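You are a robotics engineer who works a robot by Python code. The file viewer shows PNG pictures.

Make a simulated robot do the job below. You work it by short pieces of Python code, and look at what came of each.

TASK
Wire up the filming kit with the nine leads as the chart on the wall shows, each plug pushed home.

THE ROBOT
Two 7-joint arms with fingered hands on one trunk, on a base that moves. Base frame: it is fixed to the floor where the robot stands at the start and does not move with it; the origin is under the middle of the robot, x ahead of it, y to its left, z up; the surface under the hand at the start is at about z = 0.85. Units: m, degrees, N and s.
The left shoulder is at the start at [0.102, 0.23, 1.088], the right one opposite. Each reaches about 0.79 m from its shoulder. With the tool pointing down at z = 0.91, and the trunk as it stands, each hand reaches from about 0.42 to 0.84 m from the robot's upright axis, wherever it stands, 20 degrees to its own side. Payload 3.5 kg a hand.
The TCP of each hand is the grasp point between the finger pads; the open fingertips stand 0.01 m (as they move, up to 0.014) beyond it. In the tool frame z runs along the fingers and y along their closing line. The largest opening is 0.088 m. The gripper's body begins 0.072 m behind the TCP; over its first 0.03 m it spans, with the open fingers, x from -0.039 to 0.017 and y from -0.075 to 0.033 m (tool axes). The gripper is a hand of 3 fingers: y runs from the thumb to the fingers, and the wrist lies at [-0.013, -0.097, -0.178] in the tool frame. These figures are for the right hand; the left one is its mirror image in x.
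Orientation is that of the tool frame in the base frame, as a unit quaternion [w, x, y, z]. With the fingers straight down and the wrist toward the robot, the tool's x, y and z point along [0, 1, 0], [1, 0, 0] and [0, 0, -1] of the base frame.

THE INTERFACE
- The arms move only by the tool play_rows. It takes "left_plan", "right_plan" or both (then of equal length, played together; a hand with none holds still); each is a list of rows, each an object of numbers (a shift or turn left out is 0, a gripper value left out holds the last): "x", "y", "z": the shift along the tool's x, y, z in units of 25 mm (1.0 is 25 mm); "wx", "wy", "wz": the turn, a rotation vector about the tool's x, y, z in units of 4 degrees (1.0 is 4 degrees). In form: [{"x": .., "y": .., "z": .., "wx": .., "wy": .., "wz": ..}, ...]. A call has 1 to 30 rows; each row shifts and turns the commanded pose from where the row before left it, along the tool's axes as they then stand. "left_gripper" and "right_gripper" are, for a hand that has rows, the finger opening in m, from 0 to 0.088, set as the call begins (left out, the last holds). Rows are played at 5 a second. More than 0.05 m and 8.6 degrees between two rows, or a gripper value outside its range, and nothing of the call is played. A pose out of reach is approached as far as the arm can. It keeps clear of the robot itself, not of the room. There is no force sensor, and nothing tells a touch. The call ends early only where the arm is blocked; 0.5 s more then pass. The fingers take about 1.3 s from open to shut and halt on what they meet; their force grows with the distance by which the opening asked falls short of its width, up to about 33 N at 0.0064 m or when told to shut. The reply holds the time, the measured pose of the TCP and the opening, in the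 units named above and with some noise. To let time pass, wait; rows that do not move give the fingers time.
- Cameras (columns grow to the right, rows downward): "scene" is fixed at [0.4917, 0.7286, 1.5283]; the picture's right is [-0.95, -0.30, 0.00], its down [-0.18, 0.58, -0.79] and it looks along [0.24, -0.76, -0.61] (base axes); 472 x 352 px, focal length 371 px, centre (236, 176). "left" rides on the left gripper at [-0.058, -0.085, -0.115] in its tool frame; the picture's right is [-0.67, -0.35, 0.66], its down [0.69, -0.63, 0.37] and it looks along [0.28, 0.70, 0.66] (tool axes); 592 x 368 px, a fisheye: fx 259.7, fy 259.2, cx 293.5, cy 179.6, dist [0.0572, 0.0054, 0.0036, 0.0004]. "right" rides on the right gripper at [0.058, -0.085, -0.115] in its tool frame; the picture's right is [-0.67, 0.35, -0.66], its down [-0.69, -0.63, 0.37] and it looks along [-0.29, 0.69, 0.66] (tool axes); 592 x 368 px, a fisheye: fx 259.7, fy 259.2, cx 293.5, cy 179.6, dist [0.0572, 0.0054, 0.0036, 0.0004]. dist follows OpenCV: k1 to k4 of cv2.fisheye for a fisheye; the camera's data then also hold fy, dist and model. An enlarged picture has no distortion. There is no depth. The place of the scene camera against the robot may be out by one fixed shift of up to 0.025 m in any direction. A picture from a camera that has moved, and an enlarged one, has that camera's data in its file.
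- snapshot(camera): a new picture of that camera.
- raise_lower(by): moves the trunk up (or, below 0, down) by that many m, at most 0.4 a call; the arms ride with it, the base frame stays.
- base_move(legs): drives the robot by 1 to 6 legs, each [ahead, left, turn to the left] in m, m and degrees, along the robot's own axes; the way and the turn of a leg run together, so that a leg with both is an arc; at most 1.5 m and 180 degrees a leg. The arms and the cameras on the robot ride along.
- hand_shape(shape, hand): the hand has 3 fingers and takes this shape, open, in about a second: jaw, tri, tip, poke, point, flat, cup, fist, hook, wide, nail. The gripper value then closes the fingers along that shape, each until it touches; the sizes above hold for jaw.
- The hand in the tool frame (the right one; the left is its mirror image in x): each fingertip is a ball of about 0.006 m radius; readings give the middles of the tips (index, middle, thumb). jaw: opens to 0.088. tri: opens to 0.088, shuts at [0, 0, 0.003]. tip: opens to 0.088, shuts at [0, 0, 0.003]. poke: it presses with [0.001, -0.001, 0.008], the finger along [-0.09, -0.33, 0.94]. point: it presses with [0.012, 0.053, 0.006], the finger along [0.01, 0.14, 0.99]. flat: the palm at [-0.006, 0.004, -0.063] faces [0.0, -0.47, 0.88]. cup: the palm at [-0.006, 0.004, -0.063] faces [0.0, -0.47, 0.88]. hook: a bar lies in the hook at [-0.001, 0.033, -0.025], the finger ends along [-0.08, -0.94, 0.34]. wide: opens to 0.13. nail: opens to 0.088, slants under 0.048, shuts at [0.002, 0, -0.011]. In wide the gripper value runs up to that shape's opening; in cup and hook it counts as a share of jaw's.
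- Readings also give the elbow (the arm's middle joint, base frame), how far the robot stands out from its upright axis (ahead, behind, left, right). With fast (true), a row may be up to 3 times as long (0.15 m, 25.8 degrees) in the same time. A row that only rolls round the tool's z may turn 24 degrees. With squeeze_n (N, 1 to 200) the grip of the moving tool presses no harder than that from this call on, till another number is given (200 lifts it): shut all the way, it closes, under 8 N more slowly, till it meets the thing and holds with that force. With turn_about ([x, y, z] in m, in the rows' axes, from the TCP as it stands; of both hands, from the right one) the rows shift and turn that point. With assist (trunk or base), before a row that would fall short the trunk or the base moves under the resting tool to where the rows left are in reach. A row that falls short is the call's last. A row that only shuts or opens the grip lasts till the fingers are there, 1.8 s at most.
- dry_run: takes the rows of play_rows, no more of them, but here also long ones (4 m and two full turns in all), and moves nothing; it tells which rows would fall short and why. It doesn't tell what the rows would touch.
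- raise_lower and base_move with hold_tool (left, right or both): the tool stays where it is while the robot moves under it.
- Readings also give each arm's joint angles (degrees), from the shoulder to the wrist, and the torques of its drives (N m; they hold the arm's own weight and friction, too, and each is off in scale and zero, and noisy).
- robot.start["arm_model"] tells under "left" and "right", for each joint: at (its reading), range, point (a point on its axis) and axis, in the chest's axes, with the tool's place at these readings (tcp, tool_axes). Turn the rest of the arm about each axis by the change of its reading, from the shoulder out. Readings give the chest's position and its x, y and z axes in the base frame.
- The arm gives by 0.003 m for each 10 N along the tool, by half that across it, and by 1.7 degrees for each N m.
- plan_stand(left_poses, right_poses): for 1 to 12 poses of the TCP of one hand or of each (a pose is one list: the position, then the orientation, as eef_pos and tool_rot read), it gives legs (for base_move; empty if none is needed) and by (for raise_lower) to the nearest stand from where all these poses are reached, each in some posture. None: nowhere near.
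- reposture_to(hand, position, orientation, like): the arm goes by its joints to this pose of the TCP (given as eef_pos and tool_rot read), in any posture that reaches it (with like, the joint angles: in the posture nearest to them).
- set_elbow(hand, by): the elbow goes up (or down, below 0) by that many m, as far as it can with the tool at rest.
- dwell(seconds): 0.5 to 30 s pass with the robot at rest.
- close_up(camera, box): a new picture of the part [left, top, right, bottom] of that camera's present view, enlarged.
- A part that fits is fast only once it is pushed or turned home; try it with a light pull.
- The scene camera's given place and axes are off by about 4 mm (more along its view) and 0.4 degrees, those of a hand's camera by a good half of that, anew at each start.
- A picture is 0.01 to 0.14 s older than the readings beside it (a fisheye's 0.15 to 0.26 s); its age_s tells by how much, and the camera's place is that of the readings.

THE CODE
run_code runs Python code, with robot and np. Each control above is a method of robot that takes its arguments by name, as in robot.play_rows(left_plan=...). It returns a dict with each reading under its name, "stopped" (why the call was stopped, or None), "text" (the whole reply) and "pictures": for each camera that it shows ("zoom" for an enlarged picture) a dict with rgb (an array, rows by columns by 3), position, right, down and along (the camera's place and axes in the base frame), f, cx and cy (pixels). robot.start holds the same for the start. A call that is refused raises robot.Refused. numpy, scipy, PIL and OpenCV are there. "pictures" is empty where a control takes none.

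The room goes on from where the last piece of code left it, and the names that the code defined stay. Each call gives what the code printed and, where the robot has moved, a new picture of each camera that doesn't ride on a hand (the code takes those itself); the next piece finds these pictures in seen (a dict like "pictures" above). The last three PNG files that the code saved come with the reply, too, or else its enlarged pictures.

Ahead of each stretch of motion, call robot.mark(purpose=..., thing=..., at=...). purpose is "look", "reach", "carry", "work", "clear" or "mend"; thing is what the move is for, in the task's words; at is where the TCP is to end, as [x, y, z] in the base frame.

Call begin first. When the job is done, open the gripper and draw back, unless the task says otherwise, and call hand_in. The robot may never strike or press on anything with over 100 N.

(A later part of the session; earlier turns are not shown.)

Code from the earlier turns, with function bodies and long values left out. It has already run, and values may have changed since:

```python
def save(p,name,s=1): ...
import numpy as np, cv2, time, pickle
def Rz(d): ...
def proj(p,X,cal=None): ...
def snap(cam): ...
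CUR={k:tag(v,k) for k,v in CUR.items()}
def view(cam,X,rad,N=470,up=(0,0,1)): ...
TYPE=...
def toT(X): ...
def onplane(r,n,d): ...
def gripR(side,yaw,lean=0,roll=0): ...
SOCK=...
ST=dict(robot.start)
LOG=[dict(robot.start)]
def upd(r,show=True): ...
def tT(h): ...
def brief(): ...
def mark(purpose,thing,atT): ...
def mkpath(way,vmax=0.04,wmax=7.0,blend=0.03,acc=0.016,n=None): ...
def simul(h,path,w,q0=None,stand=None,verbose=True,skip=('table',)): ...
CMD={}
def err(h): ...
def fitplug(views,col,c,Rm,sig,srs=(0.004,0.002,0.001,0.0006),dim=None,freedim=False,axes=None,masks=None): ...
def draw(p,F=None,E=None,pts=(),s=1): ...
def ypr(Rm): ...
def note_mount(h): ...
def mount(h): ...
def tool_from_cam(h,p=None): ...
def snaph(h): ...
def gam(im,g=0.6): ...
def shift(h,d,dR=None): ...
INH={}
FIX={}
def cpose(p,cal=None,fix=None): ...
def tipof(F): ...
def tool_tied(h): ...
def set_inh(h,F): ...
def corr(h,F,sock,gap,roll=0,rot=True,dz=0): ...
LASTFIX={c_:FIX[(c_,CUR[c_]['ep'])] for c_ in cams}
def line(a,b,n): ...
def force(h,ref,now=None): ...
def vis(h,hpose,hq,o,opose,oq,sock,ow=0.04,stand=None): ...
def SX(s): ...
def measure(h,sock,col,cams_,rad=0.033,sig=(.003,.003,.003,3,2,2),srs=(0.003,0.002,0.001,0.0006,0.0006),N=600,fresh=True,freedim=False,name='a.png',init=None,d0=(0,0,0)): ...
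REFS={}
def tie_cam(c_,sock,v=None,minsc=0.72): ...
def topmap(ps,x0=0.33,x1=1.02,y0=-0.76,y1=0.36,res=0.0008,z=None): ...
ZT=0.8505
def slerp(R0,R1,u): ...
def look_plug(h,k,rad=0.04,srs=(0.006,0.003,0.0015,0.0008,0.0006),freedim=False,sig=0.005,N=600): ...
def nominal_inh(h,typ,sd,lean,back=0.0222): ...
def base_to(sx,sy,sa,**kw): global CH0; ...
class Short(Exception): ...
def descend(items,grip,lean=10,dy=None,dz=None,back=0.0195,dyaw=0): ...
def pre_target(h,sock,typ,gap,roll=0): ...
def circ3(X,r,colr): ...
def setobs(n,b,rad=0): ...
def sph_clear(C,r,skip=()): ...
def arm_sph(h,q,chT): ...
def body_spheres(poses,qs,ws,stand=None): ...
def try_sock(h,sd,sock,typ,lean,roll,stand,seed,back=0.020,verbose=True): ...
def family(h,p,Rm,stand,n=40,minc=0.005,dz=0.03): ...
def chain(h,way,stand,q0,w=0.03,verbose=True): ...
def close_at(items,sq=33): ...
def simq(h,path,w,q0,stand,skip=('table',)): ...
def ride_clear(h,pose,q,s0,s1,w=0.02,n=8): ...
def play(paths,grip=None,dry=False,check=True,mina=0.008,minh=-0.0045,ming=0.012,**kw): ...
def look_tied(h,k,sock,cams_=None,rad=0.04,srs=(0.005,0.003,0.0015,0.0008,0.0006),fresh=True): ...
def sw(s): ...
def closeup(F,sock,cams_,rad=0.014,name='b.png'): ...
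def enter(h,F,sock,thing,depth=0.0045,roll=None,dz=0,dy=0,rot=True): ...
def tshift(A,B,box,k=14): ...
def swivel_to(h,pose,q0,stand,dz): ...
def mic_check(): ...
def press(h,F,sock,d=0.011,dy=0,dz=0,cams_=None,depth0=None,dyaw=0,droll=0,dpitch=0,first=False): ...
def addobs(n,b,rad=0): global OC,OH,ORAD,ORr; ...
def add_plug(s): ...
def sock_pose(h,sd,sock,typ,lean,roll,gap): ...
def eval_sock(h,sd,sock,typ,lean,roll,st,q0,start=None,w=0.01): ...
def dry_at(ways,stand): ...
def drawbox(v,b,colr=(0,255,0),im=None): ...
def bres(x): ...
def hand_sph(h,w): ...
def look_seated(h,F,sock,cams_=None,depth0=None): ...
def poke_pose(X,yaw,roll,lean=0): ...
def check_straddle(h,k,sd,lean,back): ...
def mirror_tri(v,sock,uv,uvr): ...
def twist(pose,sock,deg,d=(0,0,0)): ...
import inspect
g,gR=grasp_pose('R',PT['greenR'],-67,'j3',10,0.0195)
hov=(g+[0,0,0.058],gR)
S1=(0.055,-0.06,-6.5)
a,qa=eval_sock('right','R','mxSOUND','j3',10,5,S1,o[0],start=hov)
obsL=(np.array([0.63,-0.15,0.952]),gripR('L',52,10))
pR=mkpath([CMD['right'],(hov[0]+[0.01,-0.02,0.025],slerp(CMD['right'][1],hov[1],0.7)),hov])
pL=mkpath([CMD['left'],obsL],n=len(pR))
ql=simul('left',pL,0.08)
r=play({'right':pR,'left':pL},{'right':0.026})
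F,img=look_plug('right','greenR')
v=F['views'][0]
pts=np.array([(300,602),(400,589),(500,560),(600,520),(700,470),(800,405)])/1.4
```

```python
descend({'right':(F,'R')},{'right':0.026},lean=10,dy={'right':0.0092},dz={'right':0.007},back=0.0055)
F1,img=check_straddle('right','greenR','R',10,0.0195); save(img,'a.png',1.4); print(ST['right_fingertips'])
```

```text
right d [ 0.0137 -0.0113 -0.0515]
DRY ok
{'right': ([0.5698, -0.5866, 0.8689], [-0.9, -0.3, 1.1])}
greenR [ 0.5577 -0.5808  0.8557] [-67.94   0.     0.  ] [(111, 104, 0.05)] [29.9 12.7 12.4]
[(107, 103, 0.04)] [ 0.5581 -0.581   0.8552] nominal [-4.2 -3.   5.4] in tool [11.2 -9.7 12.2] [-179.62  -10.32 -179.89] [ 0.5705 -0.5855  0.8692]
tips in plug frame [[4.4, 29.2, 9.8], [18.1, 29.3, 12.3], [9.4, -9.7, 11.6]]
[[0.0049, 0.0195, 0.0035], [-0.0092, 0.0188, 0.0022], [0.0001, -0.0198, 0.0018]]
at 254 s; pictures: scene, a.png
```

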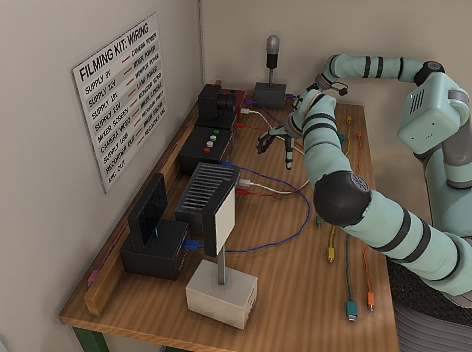

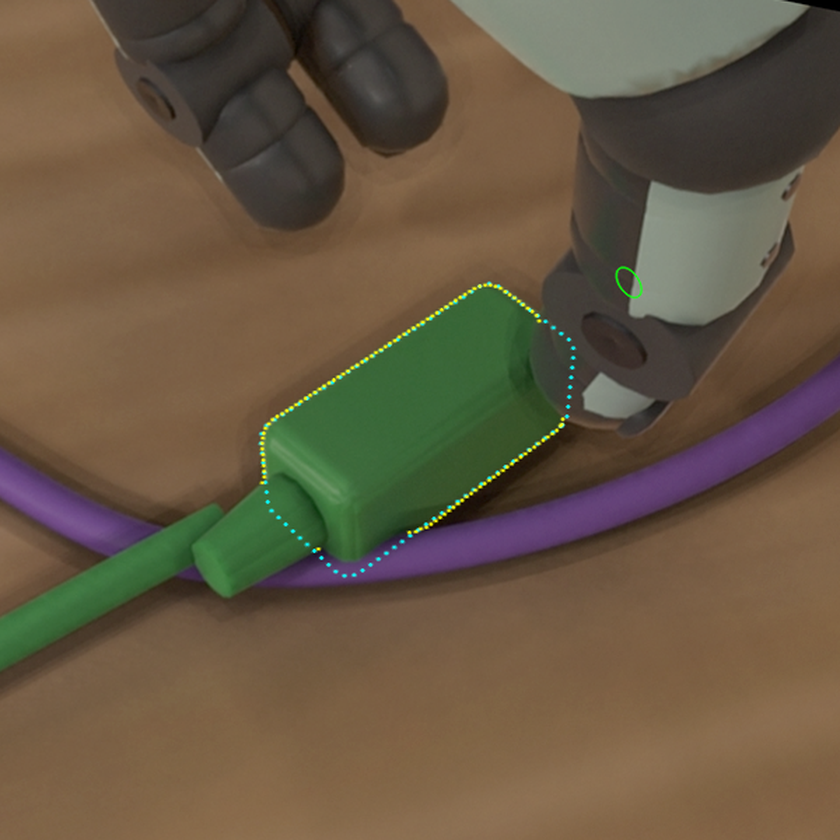

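```python
F1,img=check_straddle('right','greenR','R',10,0.0195); save(img,'a.png',1.4); print(CUR['right'].get('age_s'))
```

```text
greenR [ 0.5585 -0.5813  0.8557] [-68.47   0.    -0.  ] [(116, 98, 0.05)] [29.9 12.7 12.4]
[(104, 103, 0.04)] [ 0.5579 -0.5811  0.8563] nominal [-4.2 -3.   5.4] in tool [11.2 -9.9 11.1] [-179.55  -10.31 -179.9 ] [ 0.5706 -0.5857  0.8692]
tips in plug frame [[4.4, 29.5, 8.7], [18.2, 29.6, 11.2], [9.5, -9.5, 10.5]]
0.223
at 254 s; pictures: a.png
```

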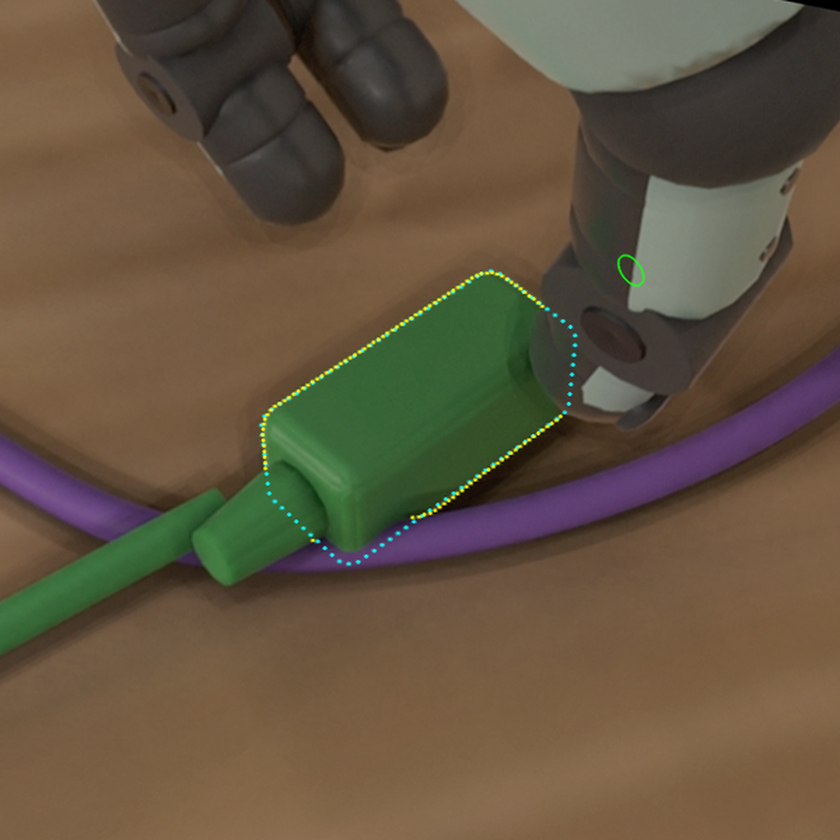

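```python
upd(robot.dwell(seconds=0.5))
F1,img=check_straddle('right','greenR','R',10,0.0195); save(img,'a.png',1.4); print(CUR['right'].get('age_s'))
```

```text
greenR [ 0.5627 -0.5821  0.8557] [-68.68  -0.    -0.  ] [(124, 116, 0.09)] [29.9 12.7 12.4]
[(124, 122, 0.04)] [ 0.5615 -0.5818  0.8571] nominal [-4.2 -3.   5.4] in tool [ 9.1 -6.8 10.8] [-179.36  -10.32 -179.93] [ 0.5705 -0.5857  0.8694]
tips in plug frame [[2.4, 26.3, 8.1], [16.2, 26.5, 10.6], [7.6, -12.6, 9.9]]
0.197
at 254 s; pictures: scene, a.png
```

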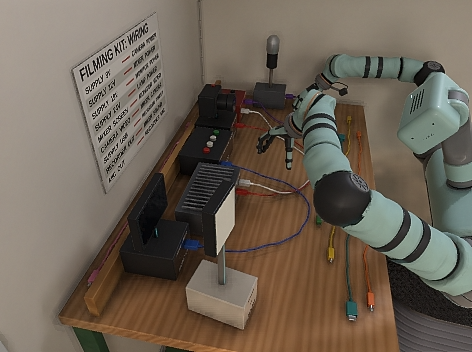

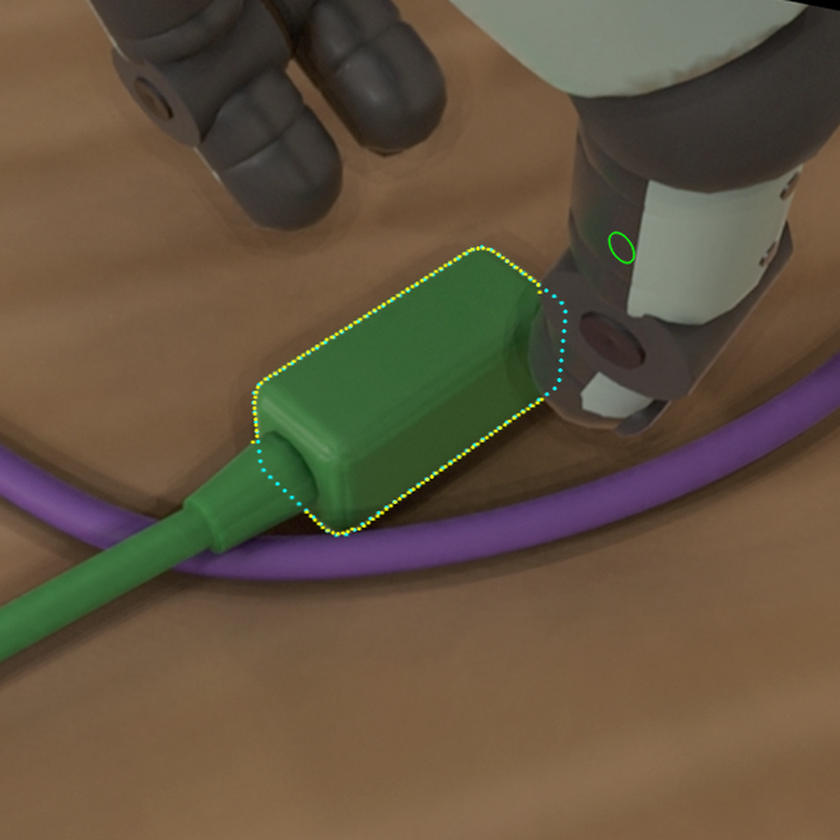

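```python
def gnd(v,uv,z):
    t,Rc=cpose(v); d=Rc@np.array([(uv[0]-v['cx'])/v['f'],(uv[1]-v['cy'])/v['f'],1]); return t+d*(z-t[2])/d[2]
v1=F1['views'][0]
for uv in np.array([(250,560),(350,557),(450,543),(550,514),(650,480),(750,438)])/1.4:
    X=gnd(v1,uv,ZT+0.0012); print('old frame',((X-F['c'])@F['R']*1000).round(1),'new frame',((X-F1['c'])@F1['R']*1000).round(1))
A=topmap([F['views'][0]],0.52,0.60,-0.62,-0.54,0.00012,ZT-0.001); B_=topmap([v1],0.52,0.60,-0.62,-0.54,0.00012,ZT-0.001)
save(np.hstack([A,B_]),'a.png',1)
print([ (l['t'] if 't' in l else None, np.round(toT(l['right_eef_pos']),4)) for l in LOG[-3:]] if 'right_eef_pos' in LOG[-1] else list(LOG[-1]))
```

```text
old frame [-20.3   0.3  -4. ] new frame [-22.1  -2.4  -5.4]
old frame [-13.3  -5.6  -4. ] new frame [-15.1  -8.2  -5.4]
old frame [ -5.4 -10.6  -4. ] new frame [ -7.2 -13.2  -5.4]
old frame [  3.8 -14.4  -4. ] new frame [  2.1 -17.   -5.4]
old frame [ 13.7 -18.   -4. ] new frame [ 12.1 -20.5  -5.4]
old frame [ 24.8 -21.   -4. ] new frame [ 23.2 -23.4  -5.4]
[(None, array([ 0.5573, -0.5746,  0.9198])), (None, array([ 0.5698, -0.5866,  0.8689])), (None, array([ 0.5698, -0.5867,  0.869 ]))]
at 254 s; pictures: a.png
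```

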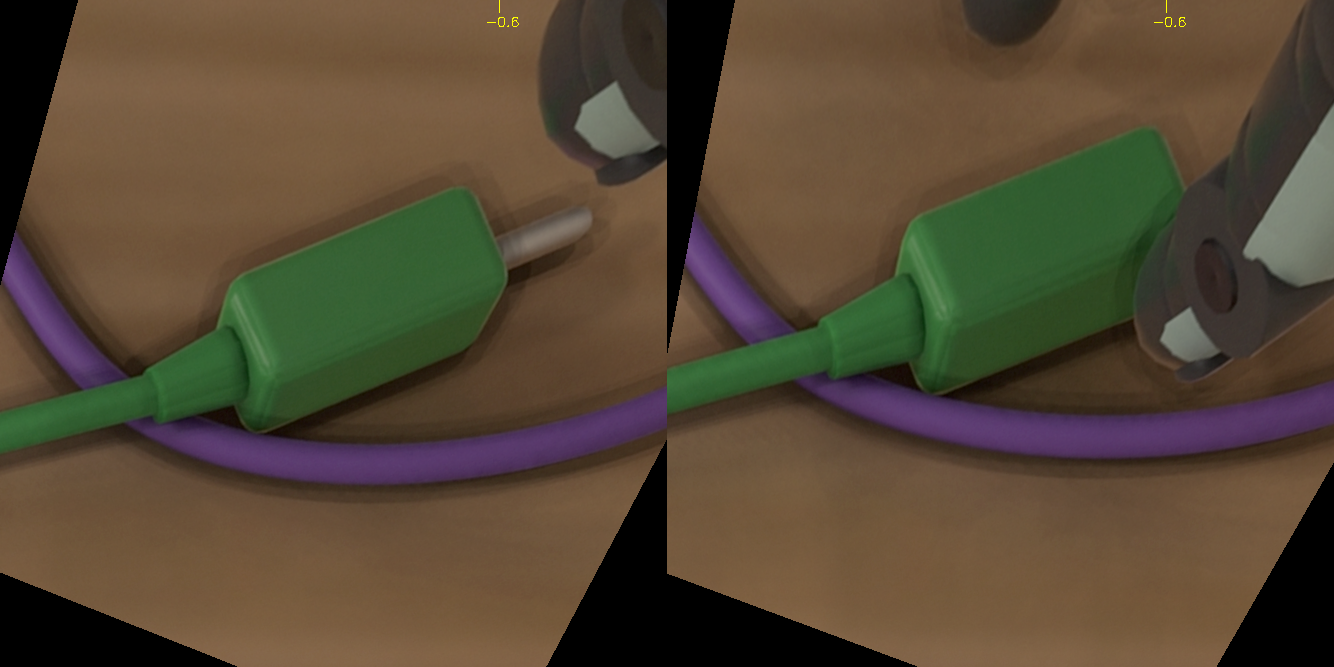

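```python
tp,tR=tool_from_cam('right'); im=gam(v1['rgb'],0.6).copy(); im=cv2.resize(im,None,fx=2,fy=2,interpolation=cv2.INTER_CUBIC)
for off,colr in ((0,(255,0,0)),(-0.003,(0,255,255))):
    for t_ in np.array(ST['right_fingertips']):
        X=tp+tR@(t_+[0,off,0]); uv=proj(v1,X); rr=0.006*v1['f']/np.linalg.norm(X-cpose(v1)[0])
        cv2.circle(im,(int(uv[0]*2),int(uv[1]*2)),int(rr*2),colr,1)
save(im,'a.png',0.9)
```

```text
at 254 s; pictures: a.png
```

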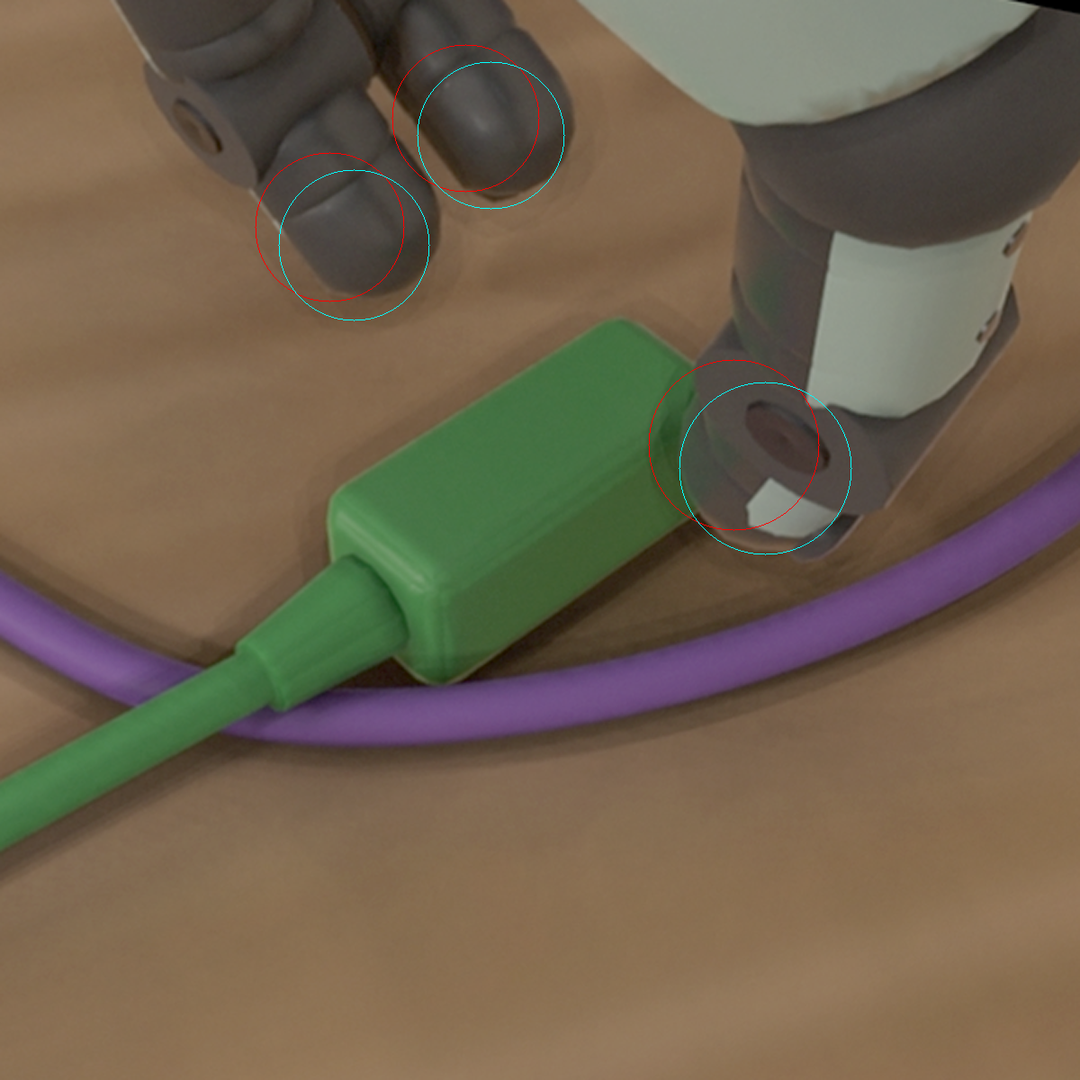

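```python
Rp=Rz(ypr(F1['R'])[0]); t1=shift('right',Rp@[0.001,0.0026,-0.0073]); t2=(t1[0]+Rp@[-0.0128,0.0005,0],t1[1])
m=shift('right',Rp@[0.001,0.0024,-0.003])
r=play({'right':[m,t1]+line(t1,t2,3)+[t2]}); print(tT('right')[0],force('right',LOG[-2]))
F1,img=check_straddle('right','greenR','R',10,0.0195); save(img,'a.png',1.4)
```

```text
[ 0.569  -0.576   0.8616] [ 0.5  0.6 -0.6]
greenR [ 0.562  -0.5783  0.8557] [-68.85   0.    -0.  ] [(96, 89, 0.09)] [29.9 12.7 12.4]
[(96, 90, 0.04)] [ 0.5604 -0.5779  0.8575] nominal [-4.2 -3.   5.4] in tool [-0.4 -9.3  4.1] [-178.23  -10.31  179.88] [ 0.5686 -0.5733  0.8614]
tips in plug frame [[-6.4, 28.6, -0.3], [7.4, 29.0, 2.2], [-0.4, -10.2, 1.5]]
at 255 s; pictures: scene, a.png
```

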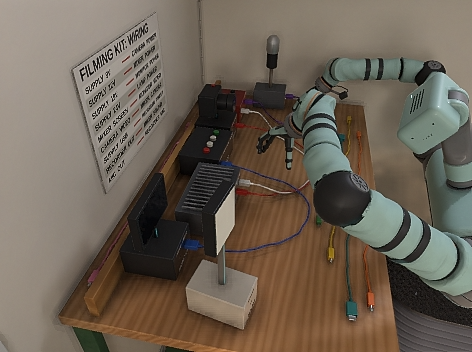

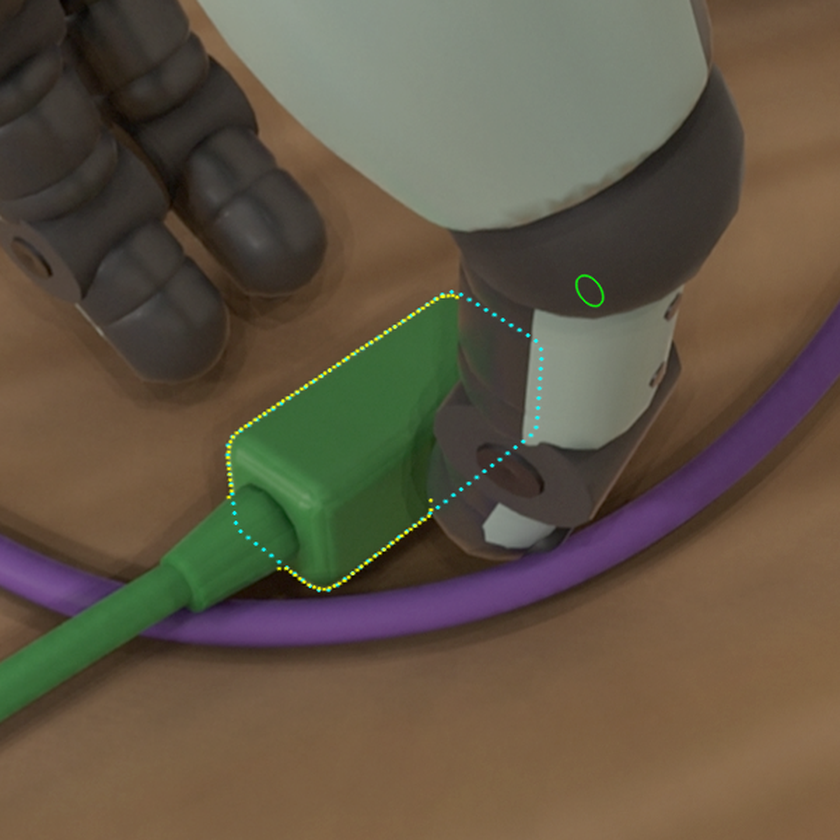

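```python
t2=shift('right',Rp@[-0.005,0.0,0]); r=play({'right':line(CMD['right'],t2,2)+[t2]})
F1,img=check_straddle('right','greenR','R',10,0.0195); save(img,'a.png',1.0)
```

```text
greenR [ 0.5644 -0.5803  0.8557] [-71.06   0.    -0.  ] [(72, 60, 0.08)] [29.9 12.7 12.4]
[(70, 68, 0.03)] [ 0.5621 -0.5796  0.858 ] nominal [-4.2 -3.   5.4] in tool [-7.  -9.3  6.2] [-176.1   -10.34  179.46] [ 0.5678 -0.5687  0.8629]
tips in plug frame [[-14.2, 27.9, 0.6], [-0.5, 28.8, 3.1], [-6.8, -10.6, 2.4]]
at 256 s; pictures: scene, a.png
```

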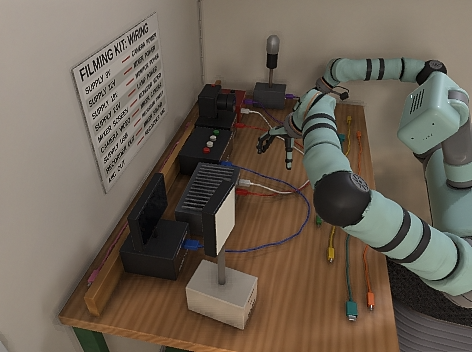

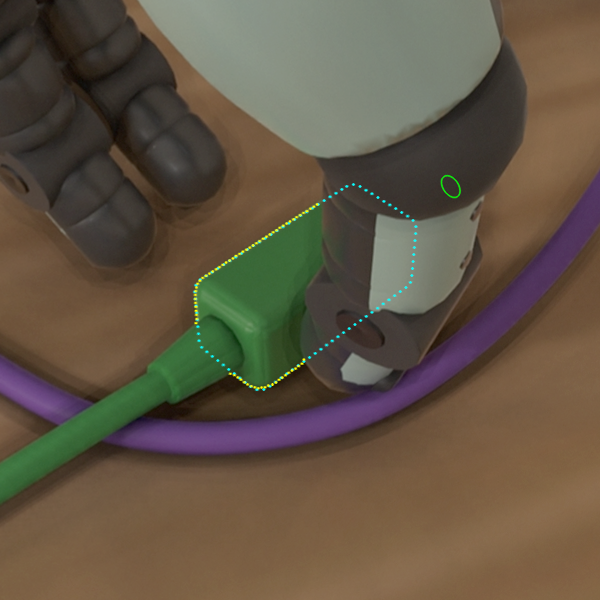

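```python
t2=shift('right',Rp@[0.003,0.0005,0],Rz(-2)); r=play({'right':[t2,t2]})
F1,img=check_straddle('right','greenR','R',10,0.0195); save(img,'a.png',1.0)
```

```text
greenR [ 0.5639 -0.5812  0.8557] [-71.92   0.    -0.  ] [(79, 64, 0.06)] [29.9 12.7 12.4]
[(78, 75, 0.02)] [ 0.561  -0.5802  0.8588] nominal [-4.2 -3.   5.4] in tool [-5.1 -9.4  6. ] [-177.4   -10.19  179.7 ] [ 0.5677 -0.5713  0.8637]
tips in plug frame [[-11.7, 28.3, 0.8], [2.1, 29.0, 3.3], [-5.2, -10.3, 2.6]]
at 257 s; pictures: scene, a.png
```

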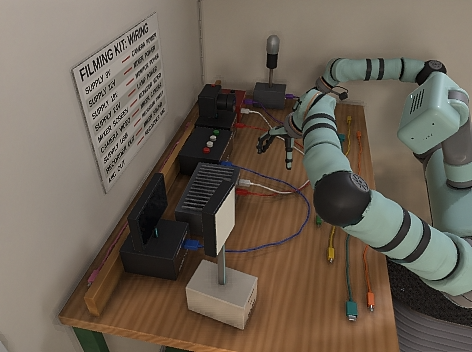

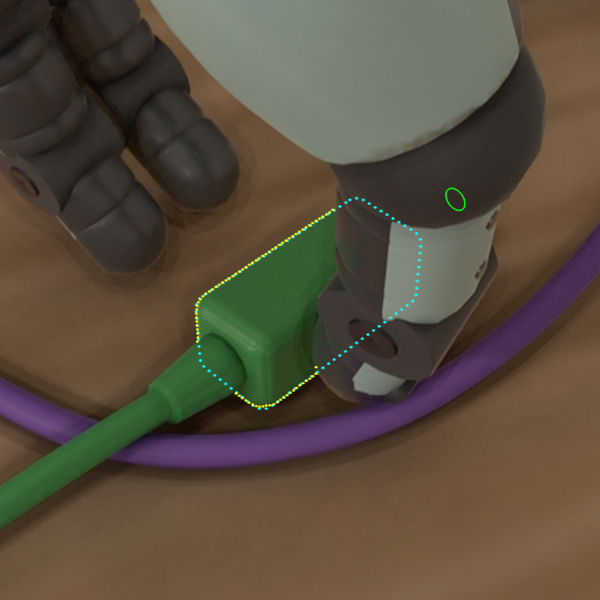

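```python
print(CMD['right'][0],[np.round(toT(l['right_eef_pos']),4) for l in LOG[-5:]],force('right',LOG[-4]),ST['right_fingertips'])
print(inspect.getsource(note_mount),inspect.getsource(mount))
for i in range(3):
    snaph('right'); print(tool_from_cam('right')[0])
```

```text
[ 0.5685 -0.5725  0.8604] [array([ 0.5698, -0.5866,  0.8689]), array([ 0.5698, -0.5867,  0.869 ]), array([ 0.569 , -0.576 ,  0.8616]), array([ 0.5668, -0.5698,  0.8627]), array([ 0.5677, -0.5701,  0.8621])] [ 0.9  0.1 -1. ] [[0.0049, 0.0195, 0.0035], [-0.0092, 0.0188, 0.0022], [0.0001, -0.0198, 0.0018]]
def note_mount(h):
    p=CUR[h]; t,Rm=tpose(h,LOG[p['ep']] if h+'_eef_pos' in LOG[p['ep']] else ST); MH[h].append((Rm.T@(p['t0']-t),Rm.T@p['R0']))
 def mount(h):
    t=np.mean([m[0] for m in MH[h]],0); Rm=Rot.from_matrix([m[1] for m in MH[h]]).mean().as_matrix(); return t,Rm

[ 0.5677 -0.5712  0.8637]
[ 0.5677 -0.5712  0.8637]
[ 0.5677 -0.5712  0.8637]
at 257 s; pictures: none, as the robot has not moved
```

```python
close_at({'right':(F1,[0.0013,-0.001,0.0004])},18)
def inhand(h,col,lean=10,back=0.0195,sd=None,name='a.png',init=None):
    sd=sd or h[0].upper(); snaph(h); FIX[(h,CUR[h]['ep'])]=np.zeros(6); tp,tR=tool_tied(h); ct,Rt=init or nominal_inh(h,TYPE[col],sd,lean,back)
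    v=view(h,tp+tR@ct,0.04,N=600); G=fitplug([v],col,tp+tR@ct,tR@Rt,[.003,.003,.003,4,4,3],srs=(0.003,0.0015,0.0008,0.0006,0.0006))
    print(h,G['info'],'nominal',(ct*1000).round(1),ypr(Rt),'in tool',(tR.T@(G['c']-tp)*1000).round(1),ypr(tR.T@G['R']),'w',ST[h+'_width'])
    INH[h]=(tR.T@(G['c']-tp),tR.T@G['R']); return G,gam(draw(v,G,G['E'][0]),0.7)
G,img=inhand('right','green'); save(img,'a.png',1.2); print(ST['right_fingertips'])
```

```text
{'right': (0.0094, [0.567, -0.5729, 0.8615])}
right [(71, 70, 0.04)] nominal [-4.2 -3.   5.4] [180. -10. 180.] in tool [-3.8 -3.7  5.7] [-177.82  -14.23  179.98] w 0.0094
[[0.0054, 0.0104, 0.0031], [-0.0088, 0.0094, 0.0024], [0.0011, -0.0098, 0.0017]]
at 258 s; pictures: scene, a.png
```

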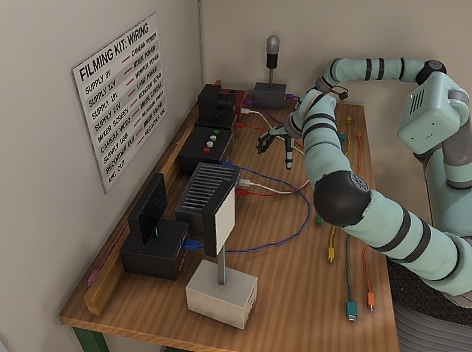

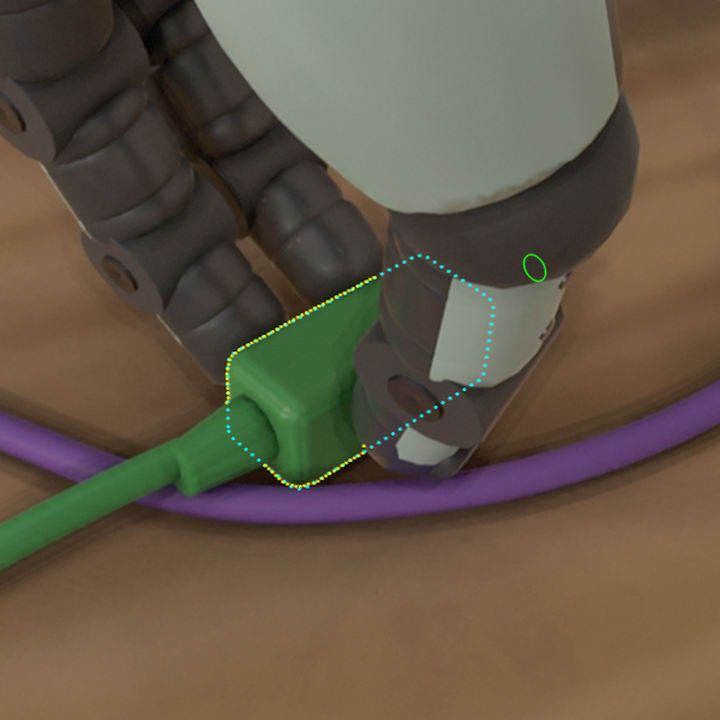

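```python
pre=pre_target('right','mxSOUND','j3',0.008,roll=-5); c0=CMD['right']
way=[c0,(c0[0]+[0,0.004,0.05],c0[1]),(np.array([0.65,-0.36,0.935]),slerp(c0[1],pre[1],0.7)),(pre[0]+[-0.035,0,0.008],pre[1]),pre]
pR=mkpath(way,vmax=0.035)+[pre]; simul('right',pR,0.01)
mark('carry','green lead, right plug',pre[0])
r=play({'right':pR}); brief()
F=measure('right','mxSOUND','green',['right','left','scene'])
```

```text
right 16 rows; hand (0.0262, 'mixer', 12, 14) arm (0.0474, 'table', 3, 12) ikerr 0.0001 margin (30, 2, 0) q [ 107.   45.  -42.   58.  130. -109.  -29.] elbow [ 0.466 -0.423  0.961]
t 262.5 stand [ 0.051 -0.065 -5.87 ] chest [0.1563, -0.0544, 0.9459]
  left [ 0.6299 -0.1486  0.9508] w 0.082 q [143.3, 47.0, -85.5, 96.0, 111.8, -84.7, 73.4] elbow [0.484 0.185 1.116]
  right [ 0.7442 -0.2504  0.8951] w 0.0084 q [107.7, 45.1, -41.5, 58.4, 130.4, -109.3, -28.2] elbow [ 0.462 -0.424  0.963]
  tie right [] 23 patches [-0.9  2.4 -2.5] [-0.   -0.03  0.08] rms 0.32
  tie left [] 19 patches [ 0.4  0.2 -1.3] [-0.    0.04  0.02] rms 0.35
  tie scene [] 31 patches [-3.9 -2.3  0.5] [-0.01 -0.05  0.13] rms 0.37
  sigma tip mm [0.1  0.18 0.18] deg [0.7 0.3 0.3] fix {'left': [0.3, 0.3, -1.3], 'right': [-1.0, 2.4, -2.4], 'scene': [-3.8, -3.1, -0.0]}
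tip-socket mm [-7.52 -2.64  0.78] ypr [-3.8  -2.9  -5.65] [(71, 67, 0.08), (94, 83, 0.07), (36, 3, 0.58)] D [29.9 12.7 12.4] in tool [-4.3 -3.1  6. ] [-173.82  -11.73  178.15]
at 263 s; pictures: scene, a.png
```

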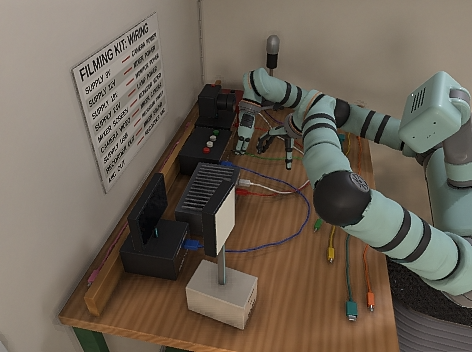

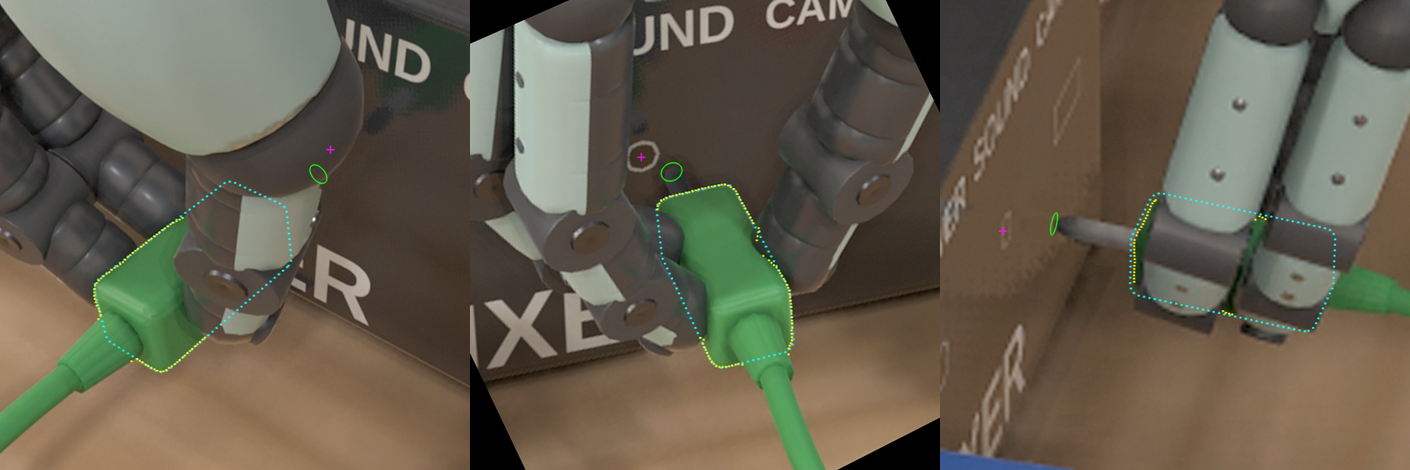

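```python
LASTFIX['scene']=np.array([-.0005,0,.0003,0,0,0])
def lineup(h,F,sock,gap=0.003,roll=None,n=3,sq=None,rot=True,dz=0):
    set_inh(h,F); Rs=Rz(SOCK[sock][2])
    if roll is None: roll=0 if TYPE[F['col']] in('usb','hd') else ypr(Rs.T@F['R'])[2]
    t=corr(h,F,sock,gap,roll=roll,rot=rot,dz=dz); kw={} if sq is None else dict(squeeze_n=sq)
    play({h:line(CMD[h],t,n)+[t]*2},None if sq is None else {h:0.0},**kw); print('w',ST[h+'_width'])
lineup('right',F,'mxSOUND',0.003,sq=26)
F=measure('right','mxSOUND','green',['right','left']); closeup(F,'mxSOUND',['left','scene'] if snap('scene') else [])
```

```text
w 0.0065
  tie right [] 25 patches [-0.8  3.1 -1.8] [ 0.05 -0.07  0.14] rms 0.41
  tie left [] 19 patches [ 0.6  0.3 -1.5] [0.01 0.02 0.02] rms 0.22
  sigma tip mm [0.1  0.17 0.18] deg [0.9 0.3 0.3] fix {'left': [0.6, 0.3, -1.5], 'right': [-0.8, 3.1, -1.8]}
tip-socket mm [-4.62  2.26 -0.82] ypr [ 5.31  0.18 -7.47] [(72, 63, 0.09), (80, 73, 0.06)] D [29.9 12.7 12.4] in tool [-3.1 -2.8  5.9] [-179.27  -11.68  177.41]
at 264 s; pictures: scene, a.png, b.png
```

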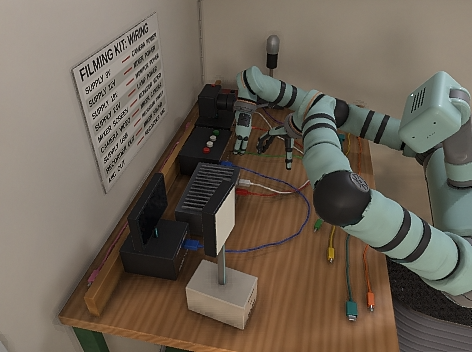

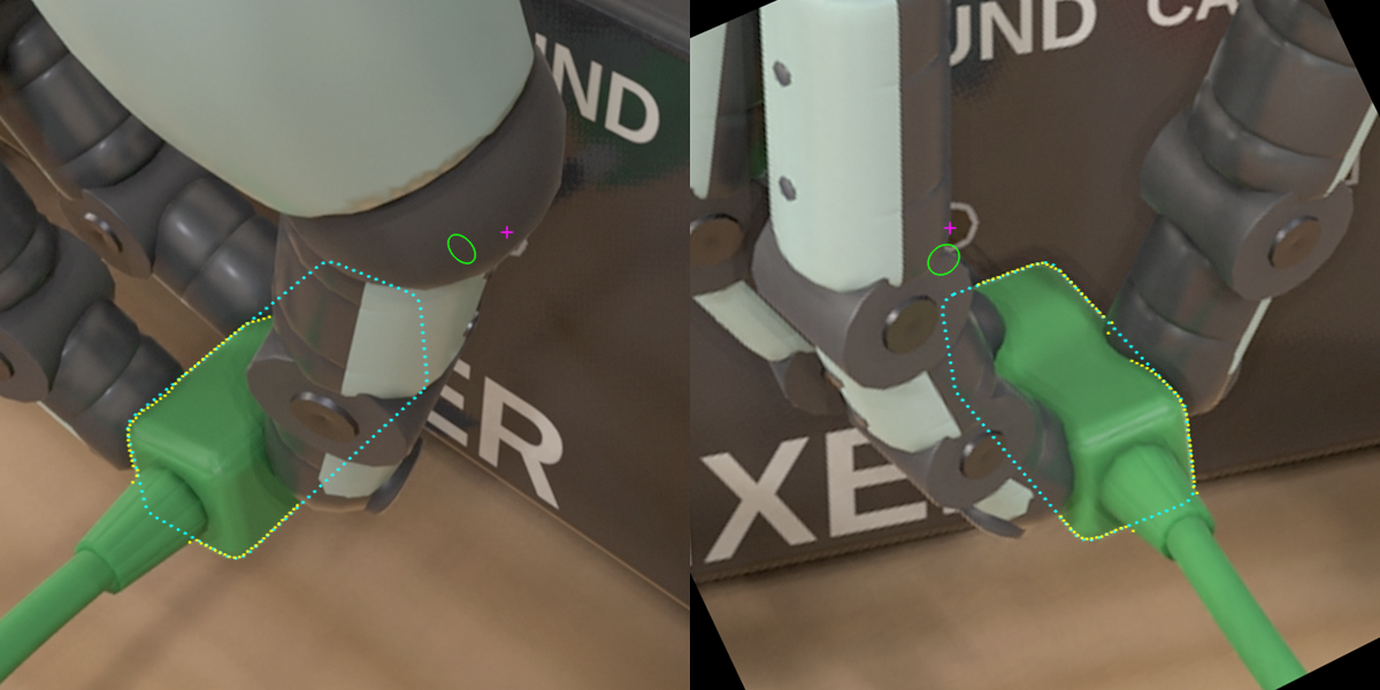

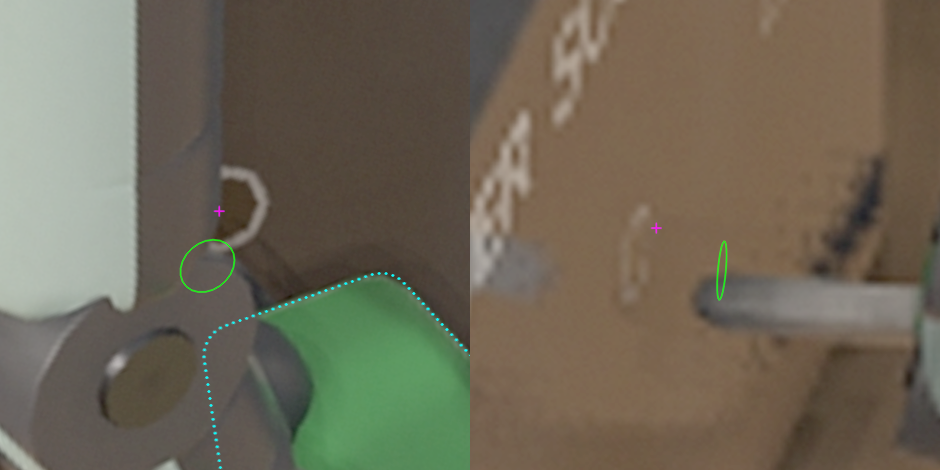

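```python
lineup('right',F,'mxSOUND',0.003,n=2)
F=measure('right','mxSOUND','green',['right','left'])
snap('scene'); FIX[('scene',CUR['scene']['ep'])]=np.array([-.0005,0,.0003,0,0,0]); tie_cam('scene','mxSOUND'); closeup(F,'mxSOUND',['left','scene'])
```

```text
w 0.0064
  tie right [] 23 patches [ 0.   0.2 -2. ] [ 0.03 -0.06  0.05] rms 0.37
  tie left [] 19 patches [ 0.4 -0.1 -1.4] [0.02 0.01 0.01] rms 0.13
  sigma tip mm [0.11 0.18 0.18] deg [0.8 0.3 0.3] fix {'left': [0.4, -0.1, -1.5], 'right': [-0.0, 0.2, -2.0]}
tip-socket mm [-2.6  -0.82  0.27] ypr [ 0.55 -0.05 -7.06] [(71, 66, 0.07), (81, 74, 0.05)] D [29.9 12.7 12.4] in tool [-3.3 -2.6  6. ] [-179.79  -11.33  177.99]
  tie scene [] 28 patches [-3.8 -2.3  0.4] [-0.01 -0.06  0.11] rms 0.39
at 265 s; pictures: scene, a.png, b.png
```

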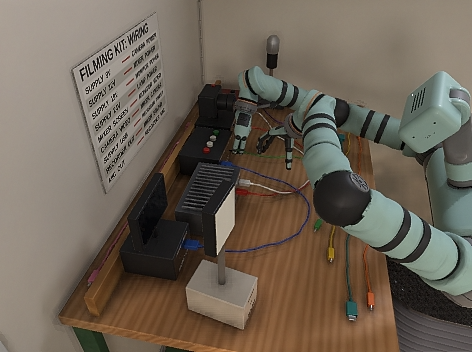

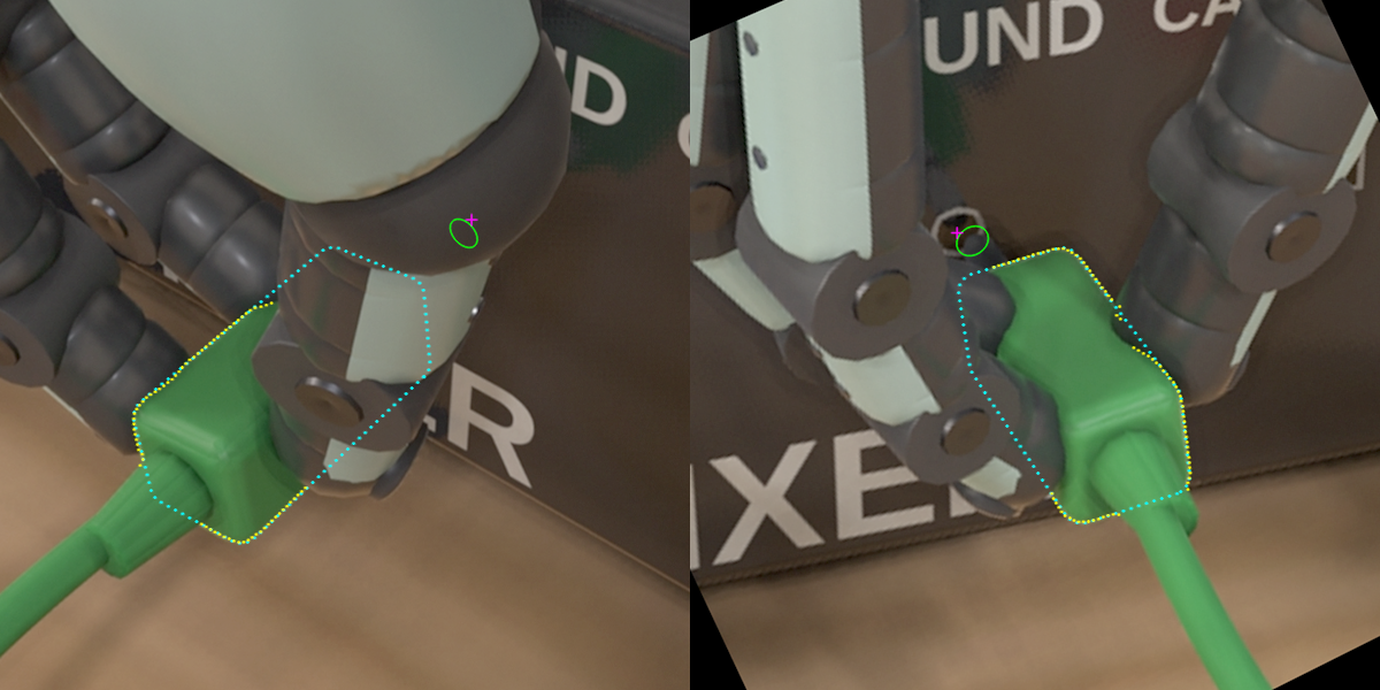

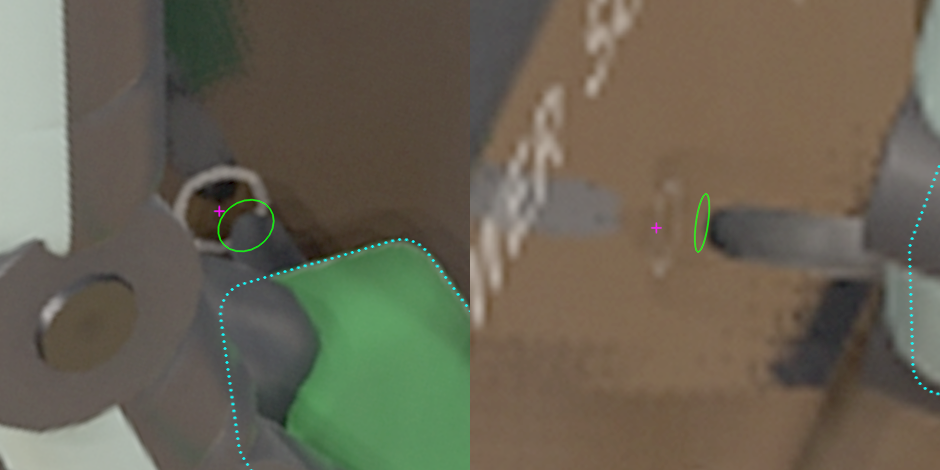

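```python
upd(robot.dwell(seconds=0.5))
F=measure('right','mxSOUND','green',['right','left'])
snap('scene'); FIX[('scene',CUR['scene']['ep'])]=np.array([-.0005,0,.0003,0,0,0]); tie_cam('scene','mxSOUND'); closeup(F,'mxSOUND',['left','scene']); print(err('right'))
```

```text
tie right [] 22 patches [ 0.2  1.  -1.8] [ 0.03 -0.06  0.06] rms 0.36
  tie left [] 19 patches [ 0.2  0.2 -1.4] [0.01 0.02 0.02] rms 0.14
  sigma tip mm [0.11 0.19 0.18] deg [0.9 0.3 0.3] fix {'left': [0.3, 0.2, -1.4], 'right': [0.2, 1.0, -1.7]}
tip-socket mm [-2.62 -0.01  0.51] ypr [ 0.21 -0.02 -7.81] [(72, 67, 0.1), (80, 74, 0.05)] D [29.9 12.7 12.4] in tool [-3.1 -2.4  6. ] [-179.41  -11.4   177.14]
  tie scene [] 26 patches [-3.5 -3.1  0.5] [ 0.02 -0.06  0.1 ] rms 0.22
(array([-1.1,  1.7,  0.3]), array([0.04, 0.07, 0.17]))
at 265 s; pictures: scene, a.png, b.png
```

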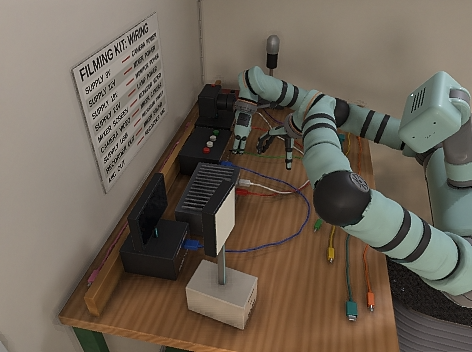

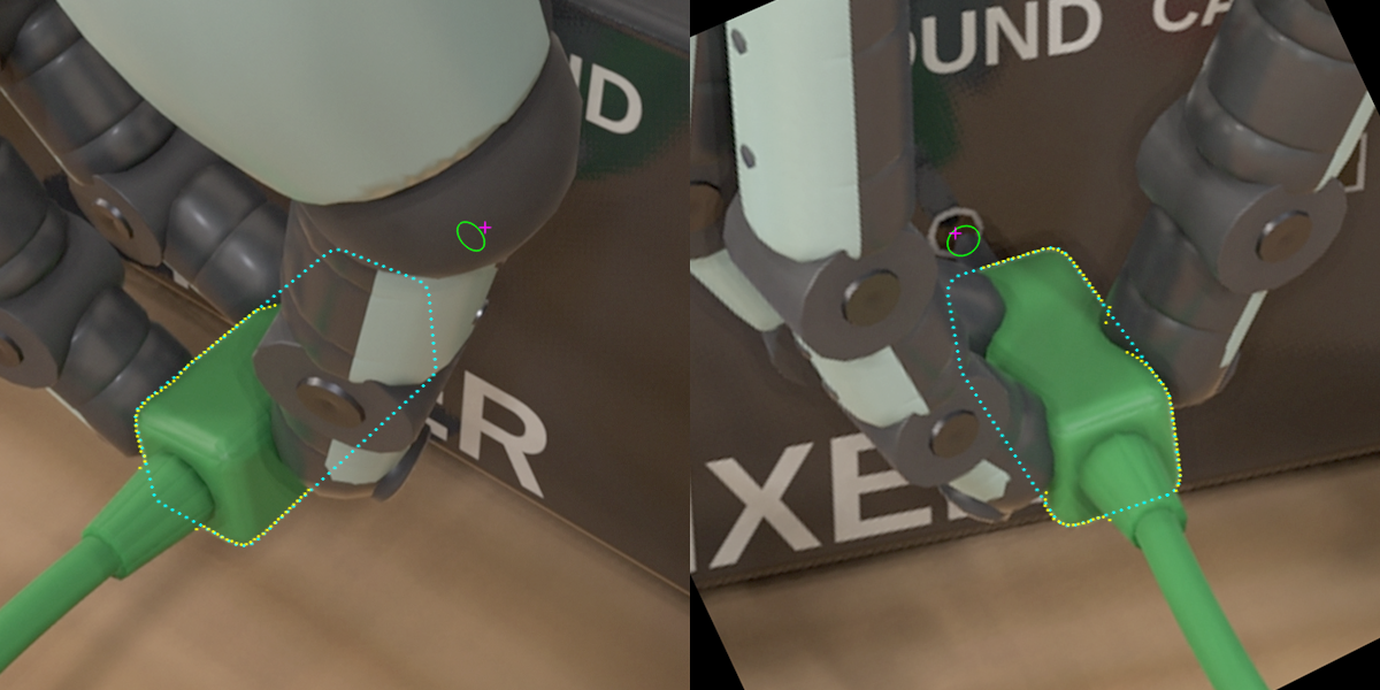

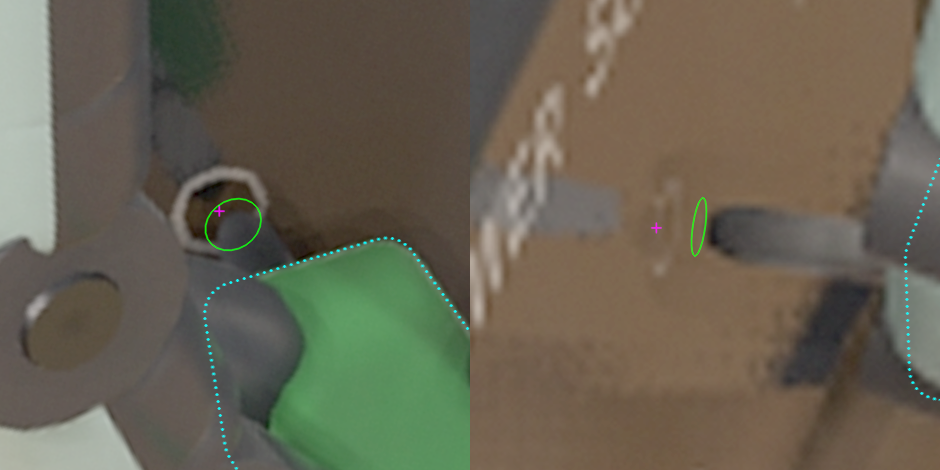

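```python
def lineup(h,F,sock,gap=0.003,roll=None,n=3,sq=None,rot=True,dz=0,hold=4):
    set_inh(h,F); Rs=Rz(SOCK[sock][2])
    if roll is None: roll=0 if TYPE[F['col']] in('usb','hd') else ypr(Rs.T@F['R'])[2]
    t=corr(h,F,sock,gap,roll=roll,rot=rot,dz=dz); kw={} if sq is None else dict(squeeze_n=sq)
    play({h:line(CMD[h],t,n)+[t]*hold},None if sq is None else {h:0.0},check=False,**kw); print('w',ST[h+'_width'])
def enter(h,F,sock,thing,depth=0.0045,roll=None,dz=0,dy=0,rot=True):
    set_inh(h,F); REFS[h]=LOG[-1] if h+'_joint torques' in LOG[-1] else dict(ST); Rs=Rz(SOCK[sock][2])
    gap=-(Rs.T@(tipof(F)-SX(sock)))[0]
    if roll is None: roll=0 if TYPE[F['col']] in('usb','hd') else ypr(Rs.T@F['R'])[2]
    t1=corr(h,F,sock,min(gap,0.003),roll=roll,dz=dz,rot=rot); t2=corr(h,F,sock,-depth,roll=roll,dz=dz,rot=rot)
    t1=(t1[0]+Rs[:,1]*dy,t1[1]); t2=(t2[0]+Rs[:,1]*dy,t2[1])
    mark('work',thing,t2[0]); n=int(np.clip(np.linalg.norm(t1[0]-CMD[h][0])/0.004+1.2,1,8))
    r=play({h:line(CMD[h],t1,n)+[t1]+line(t1,t2,4)+[t2]*3},check=False); print('force',force(h,REFS[h]),'w',ST[h+'_width'])
enter('right',F,'mxSOUND','green lead, right plug',depth=0.007,dz=0.0001,dy=-0.0001,rot=False)
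F=measure('right','mxSOUND','green',['right','left'])
snap('scene'); FIX[('scene',CUR['scene']['ep'])]=np.array([-.0005,0,.0003,0,0,0]); tie_cam('scene','mxSOUND'); closeup(F,'mxSOUND',['left','scene']); print(err('right'))
```

```text
force [ 2.4 -2.   0.6] w 0.0069
  tie right [] 19 patches [ 1.2  2.  -2.7] [-0.02 -0.09  0.04] rms 0.41
  tie left [] 20 patches [ 1.  -0.3 -1.8] [0.03 0.02 0.04] rms 0.22
  sigma tip mm [0.12 0.16 0.18] deg [0.7 0.3 0.2] fix {'left': [1.1, -0.4, -1.9], 'right': [1.1, 1.9, -2.7]}
tip-socket mm [ 6.62 -0.15  0.41] ypr [-0.99  0.73 -8.41] [(69, 66, 0.11), (85, 77, 0.05)] D [29.9 12.7 12.4] in tool [-3.6 -2.1  5.9] [-178.1  -12.2  176.2]
  tie scene [] 24 patches [-3.6 -3.1  0.5] [ 0.02 -0.06  0.1 ] rms 0.23
(array([-1.2,  0.7,  1.2]), array([0.03, 0.07, 0.29]))
at 267 s; pictures: scene, a.png, b.png
```

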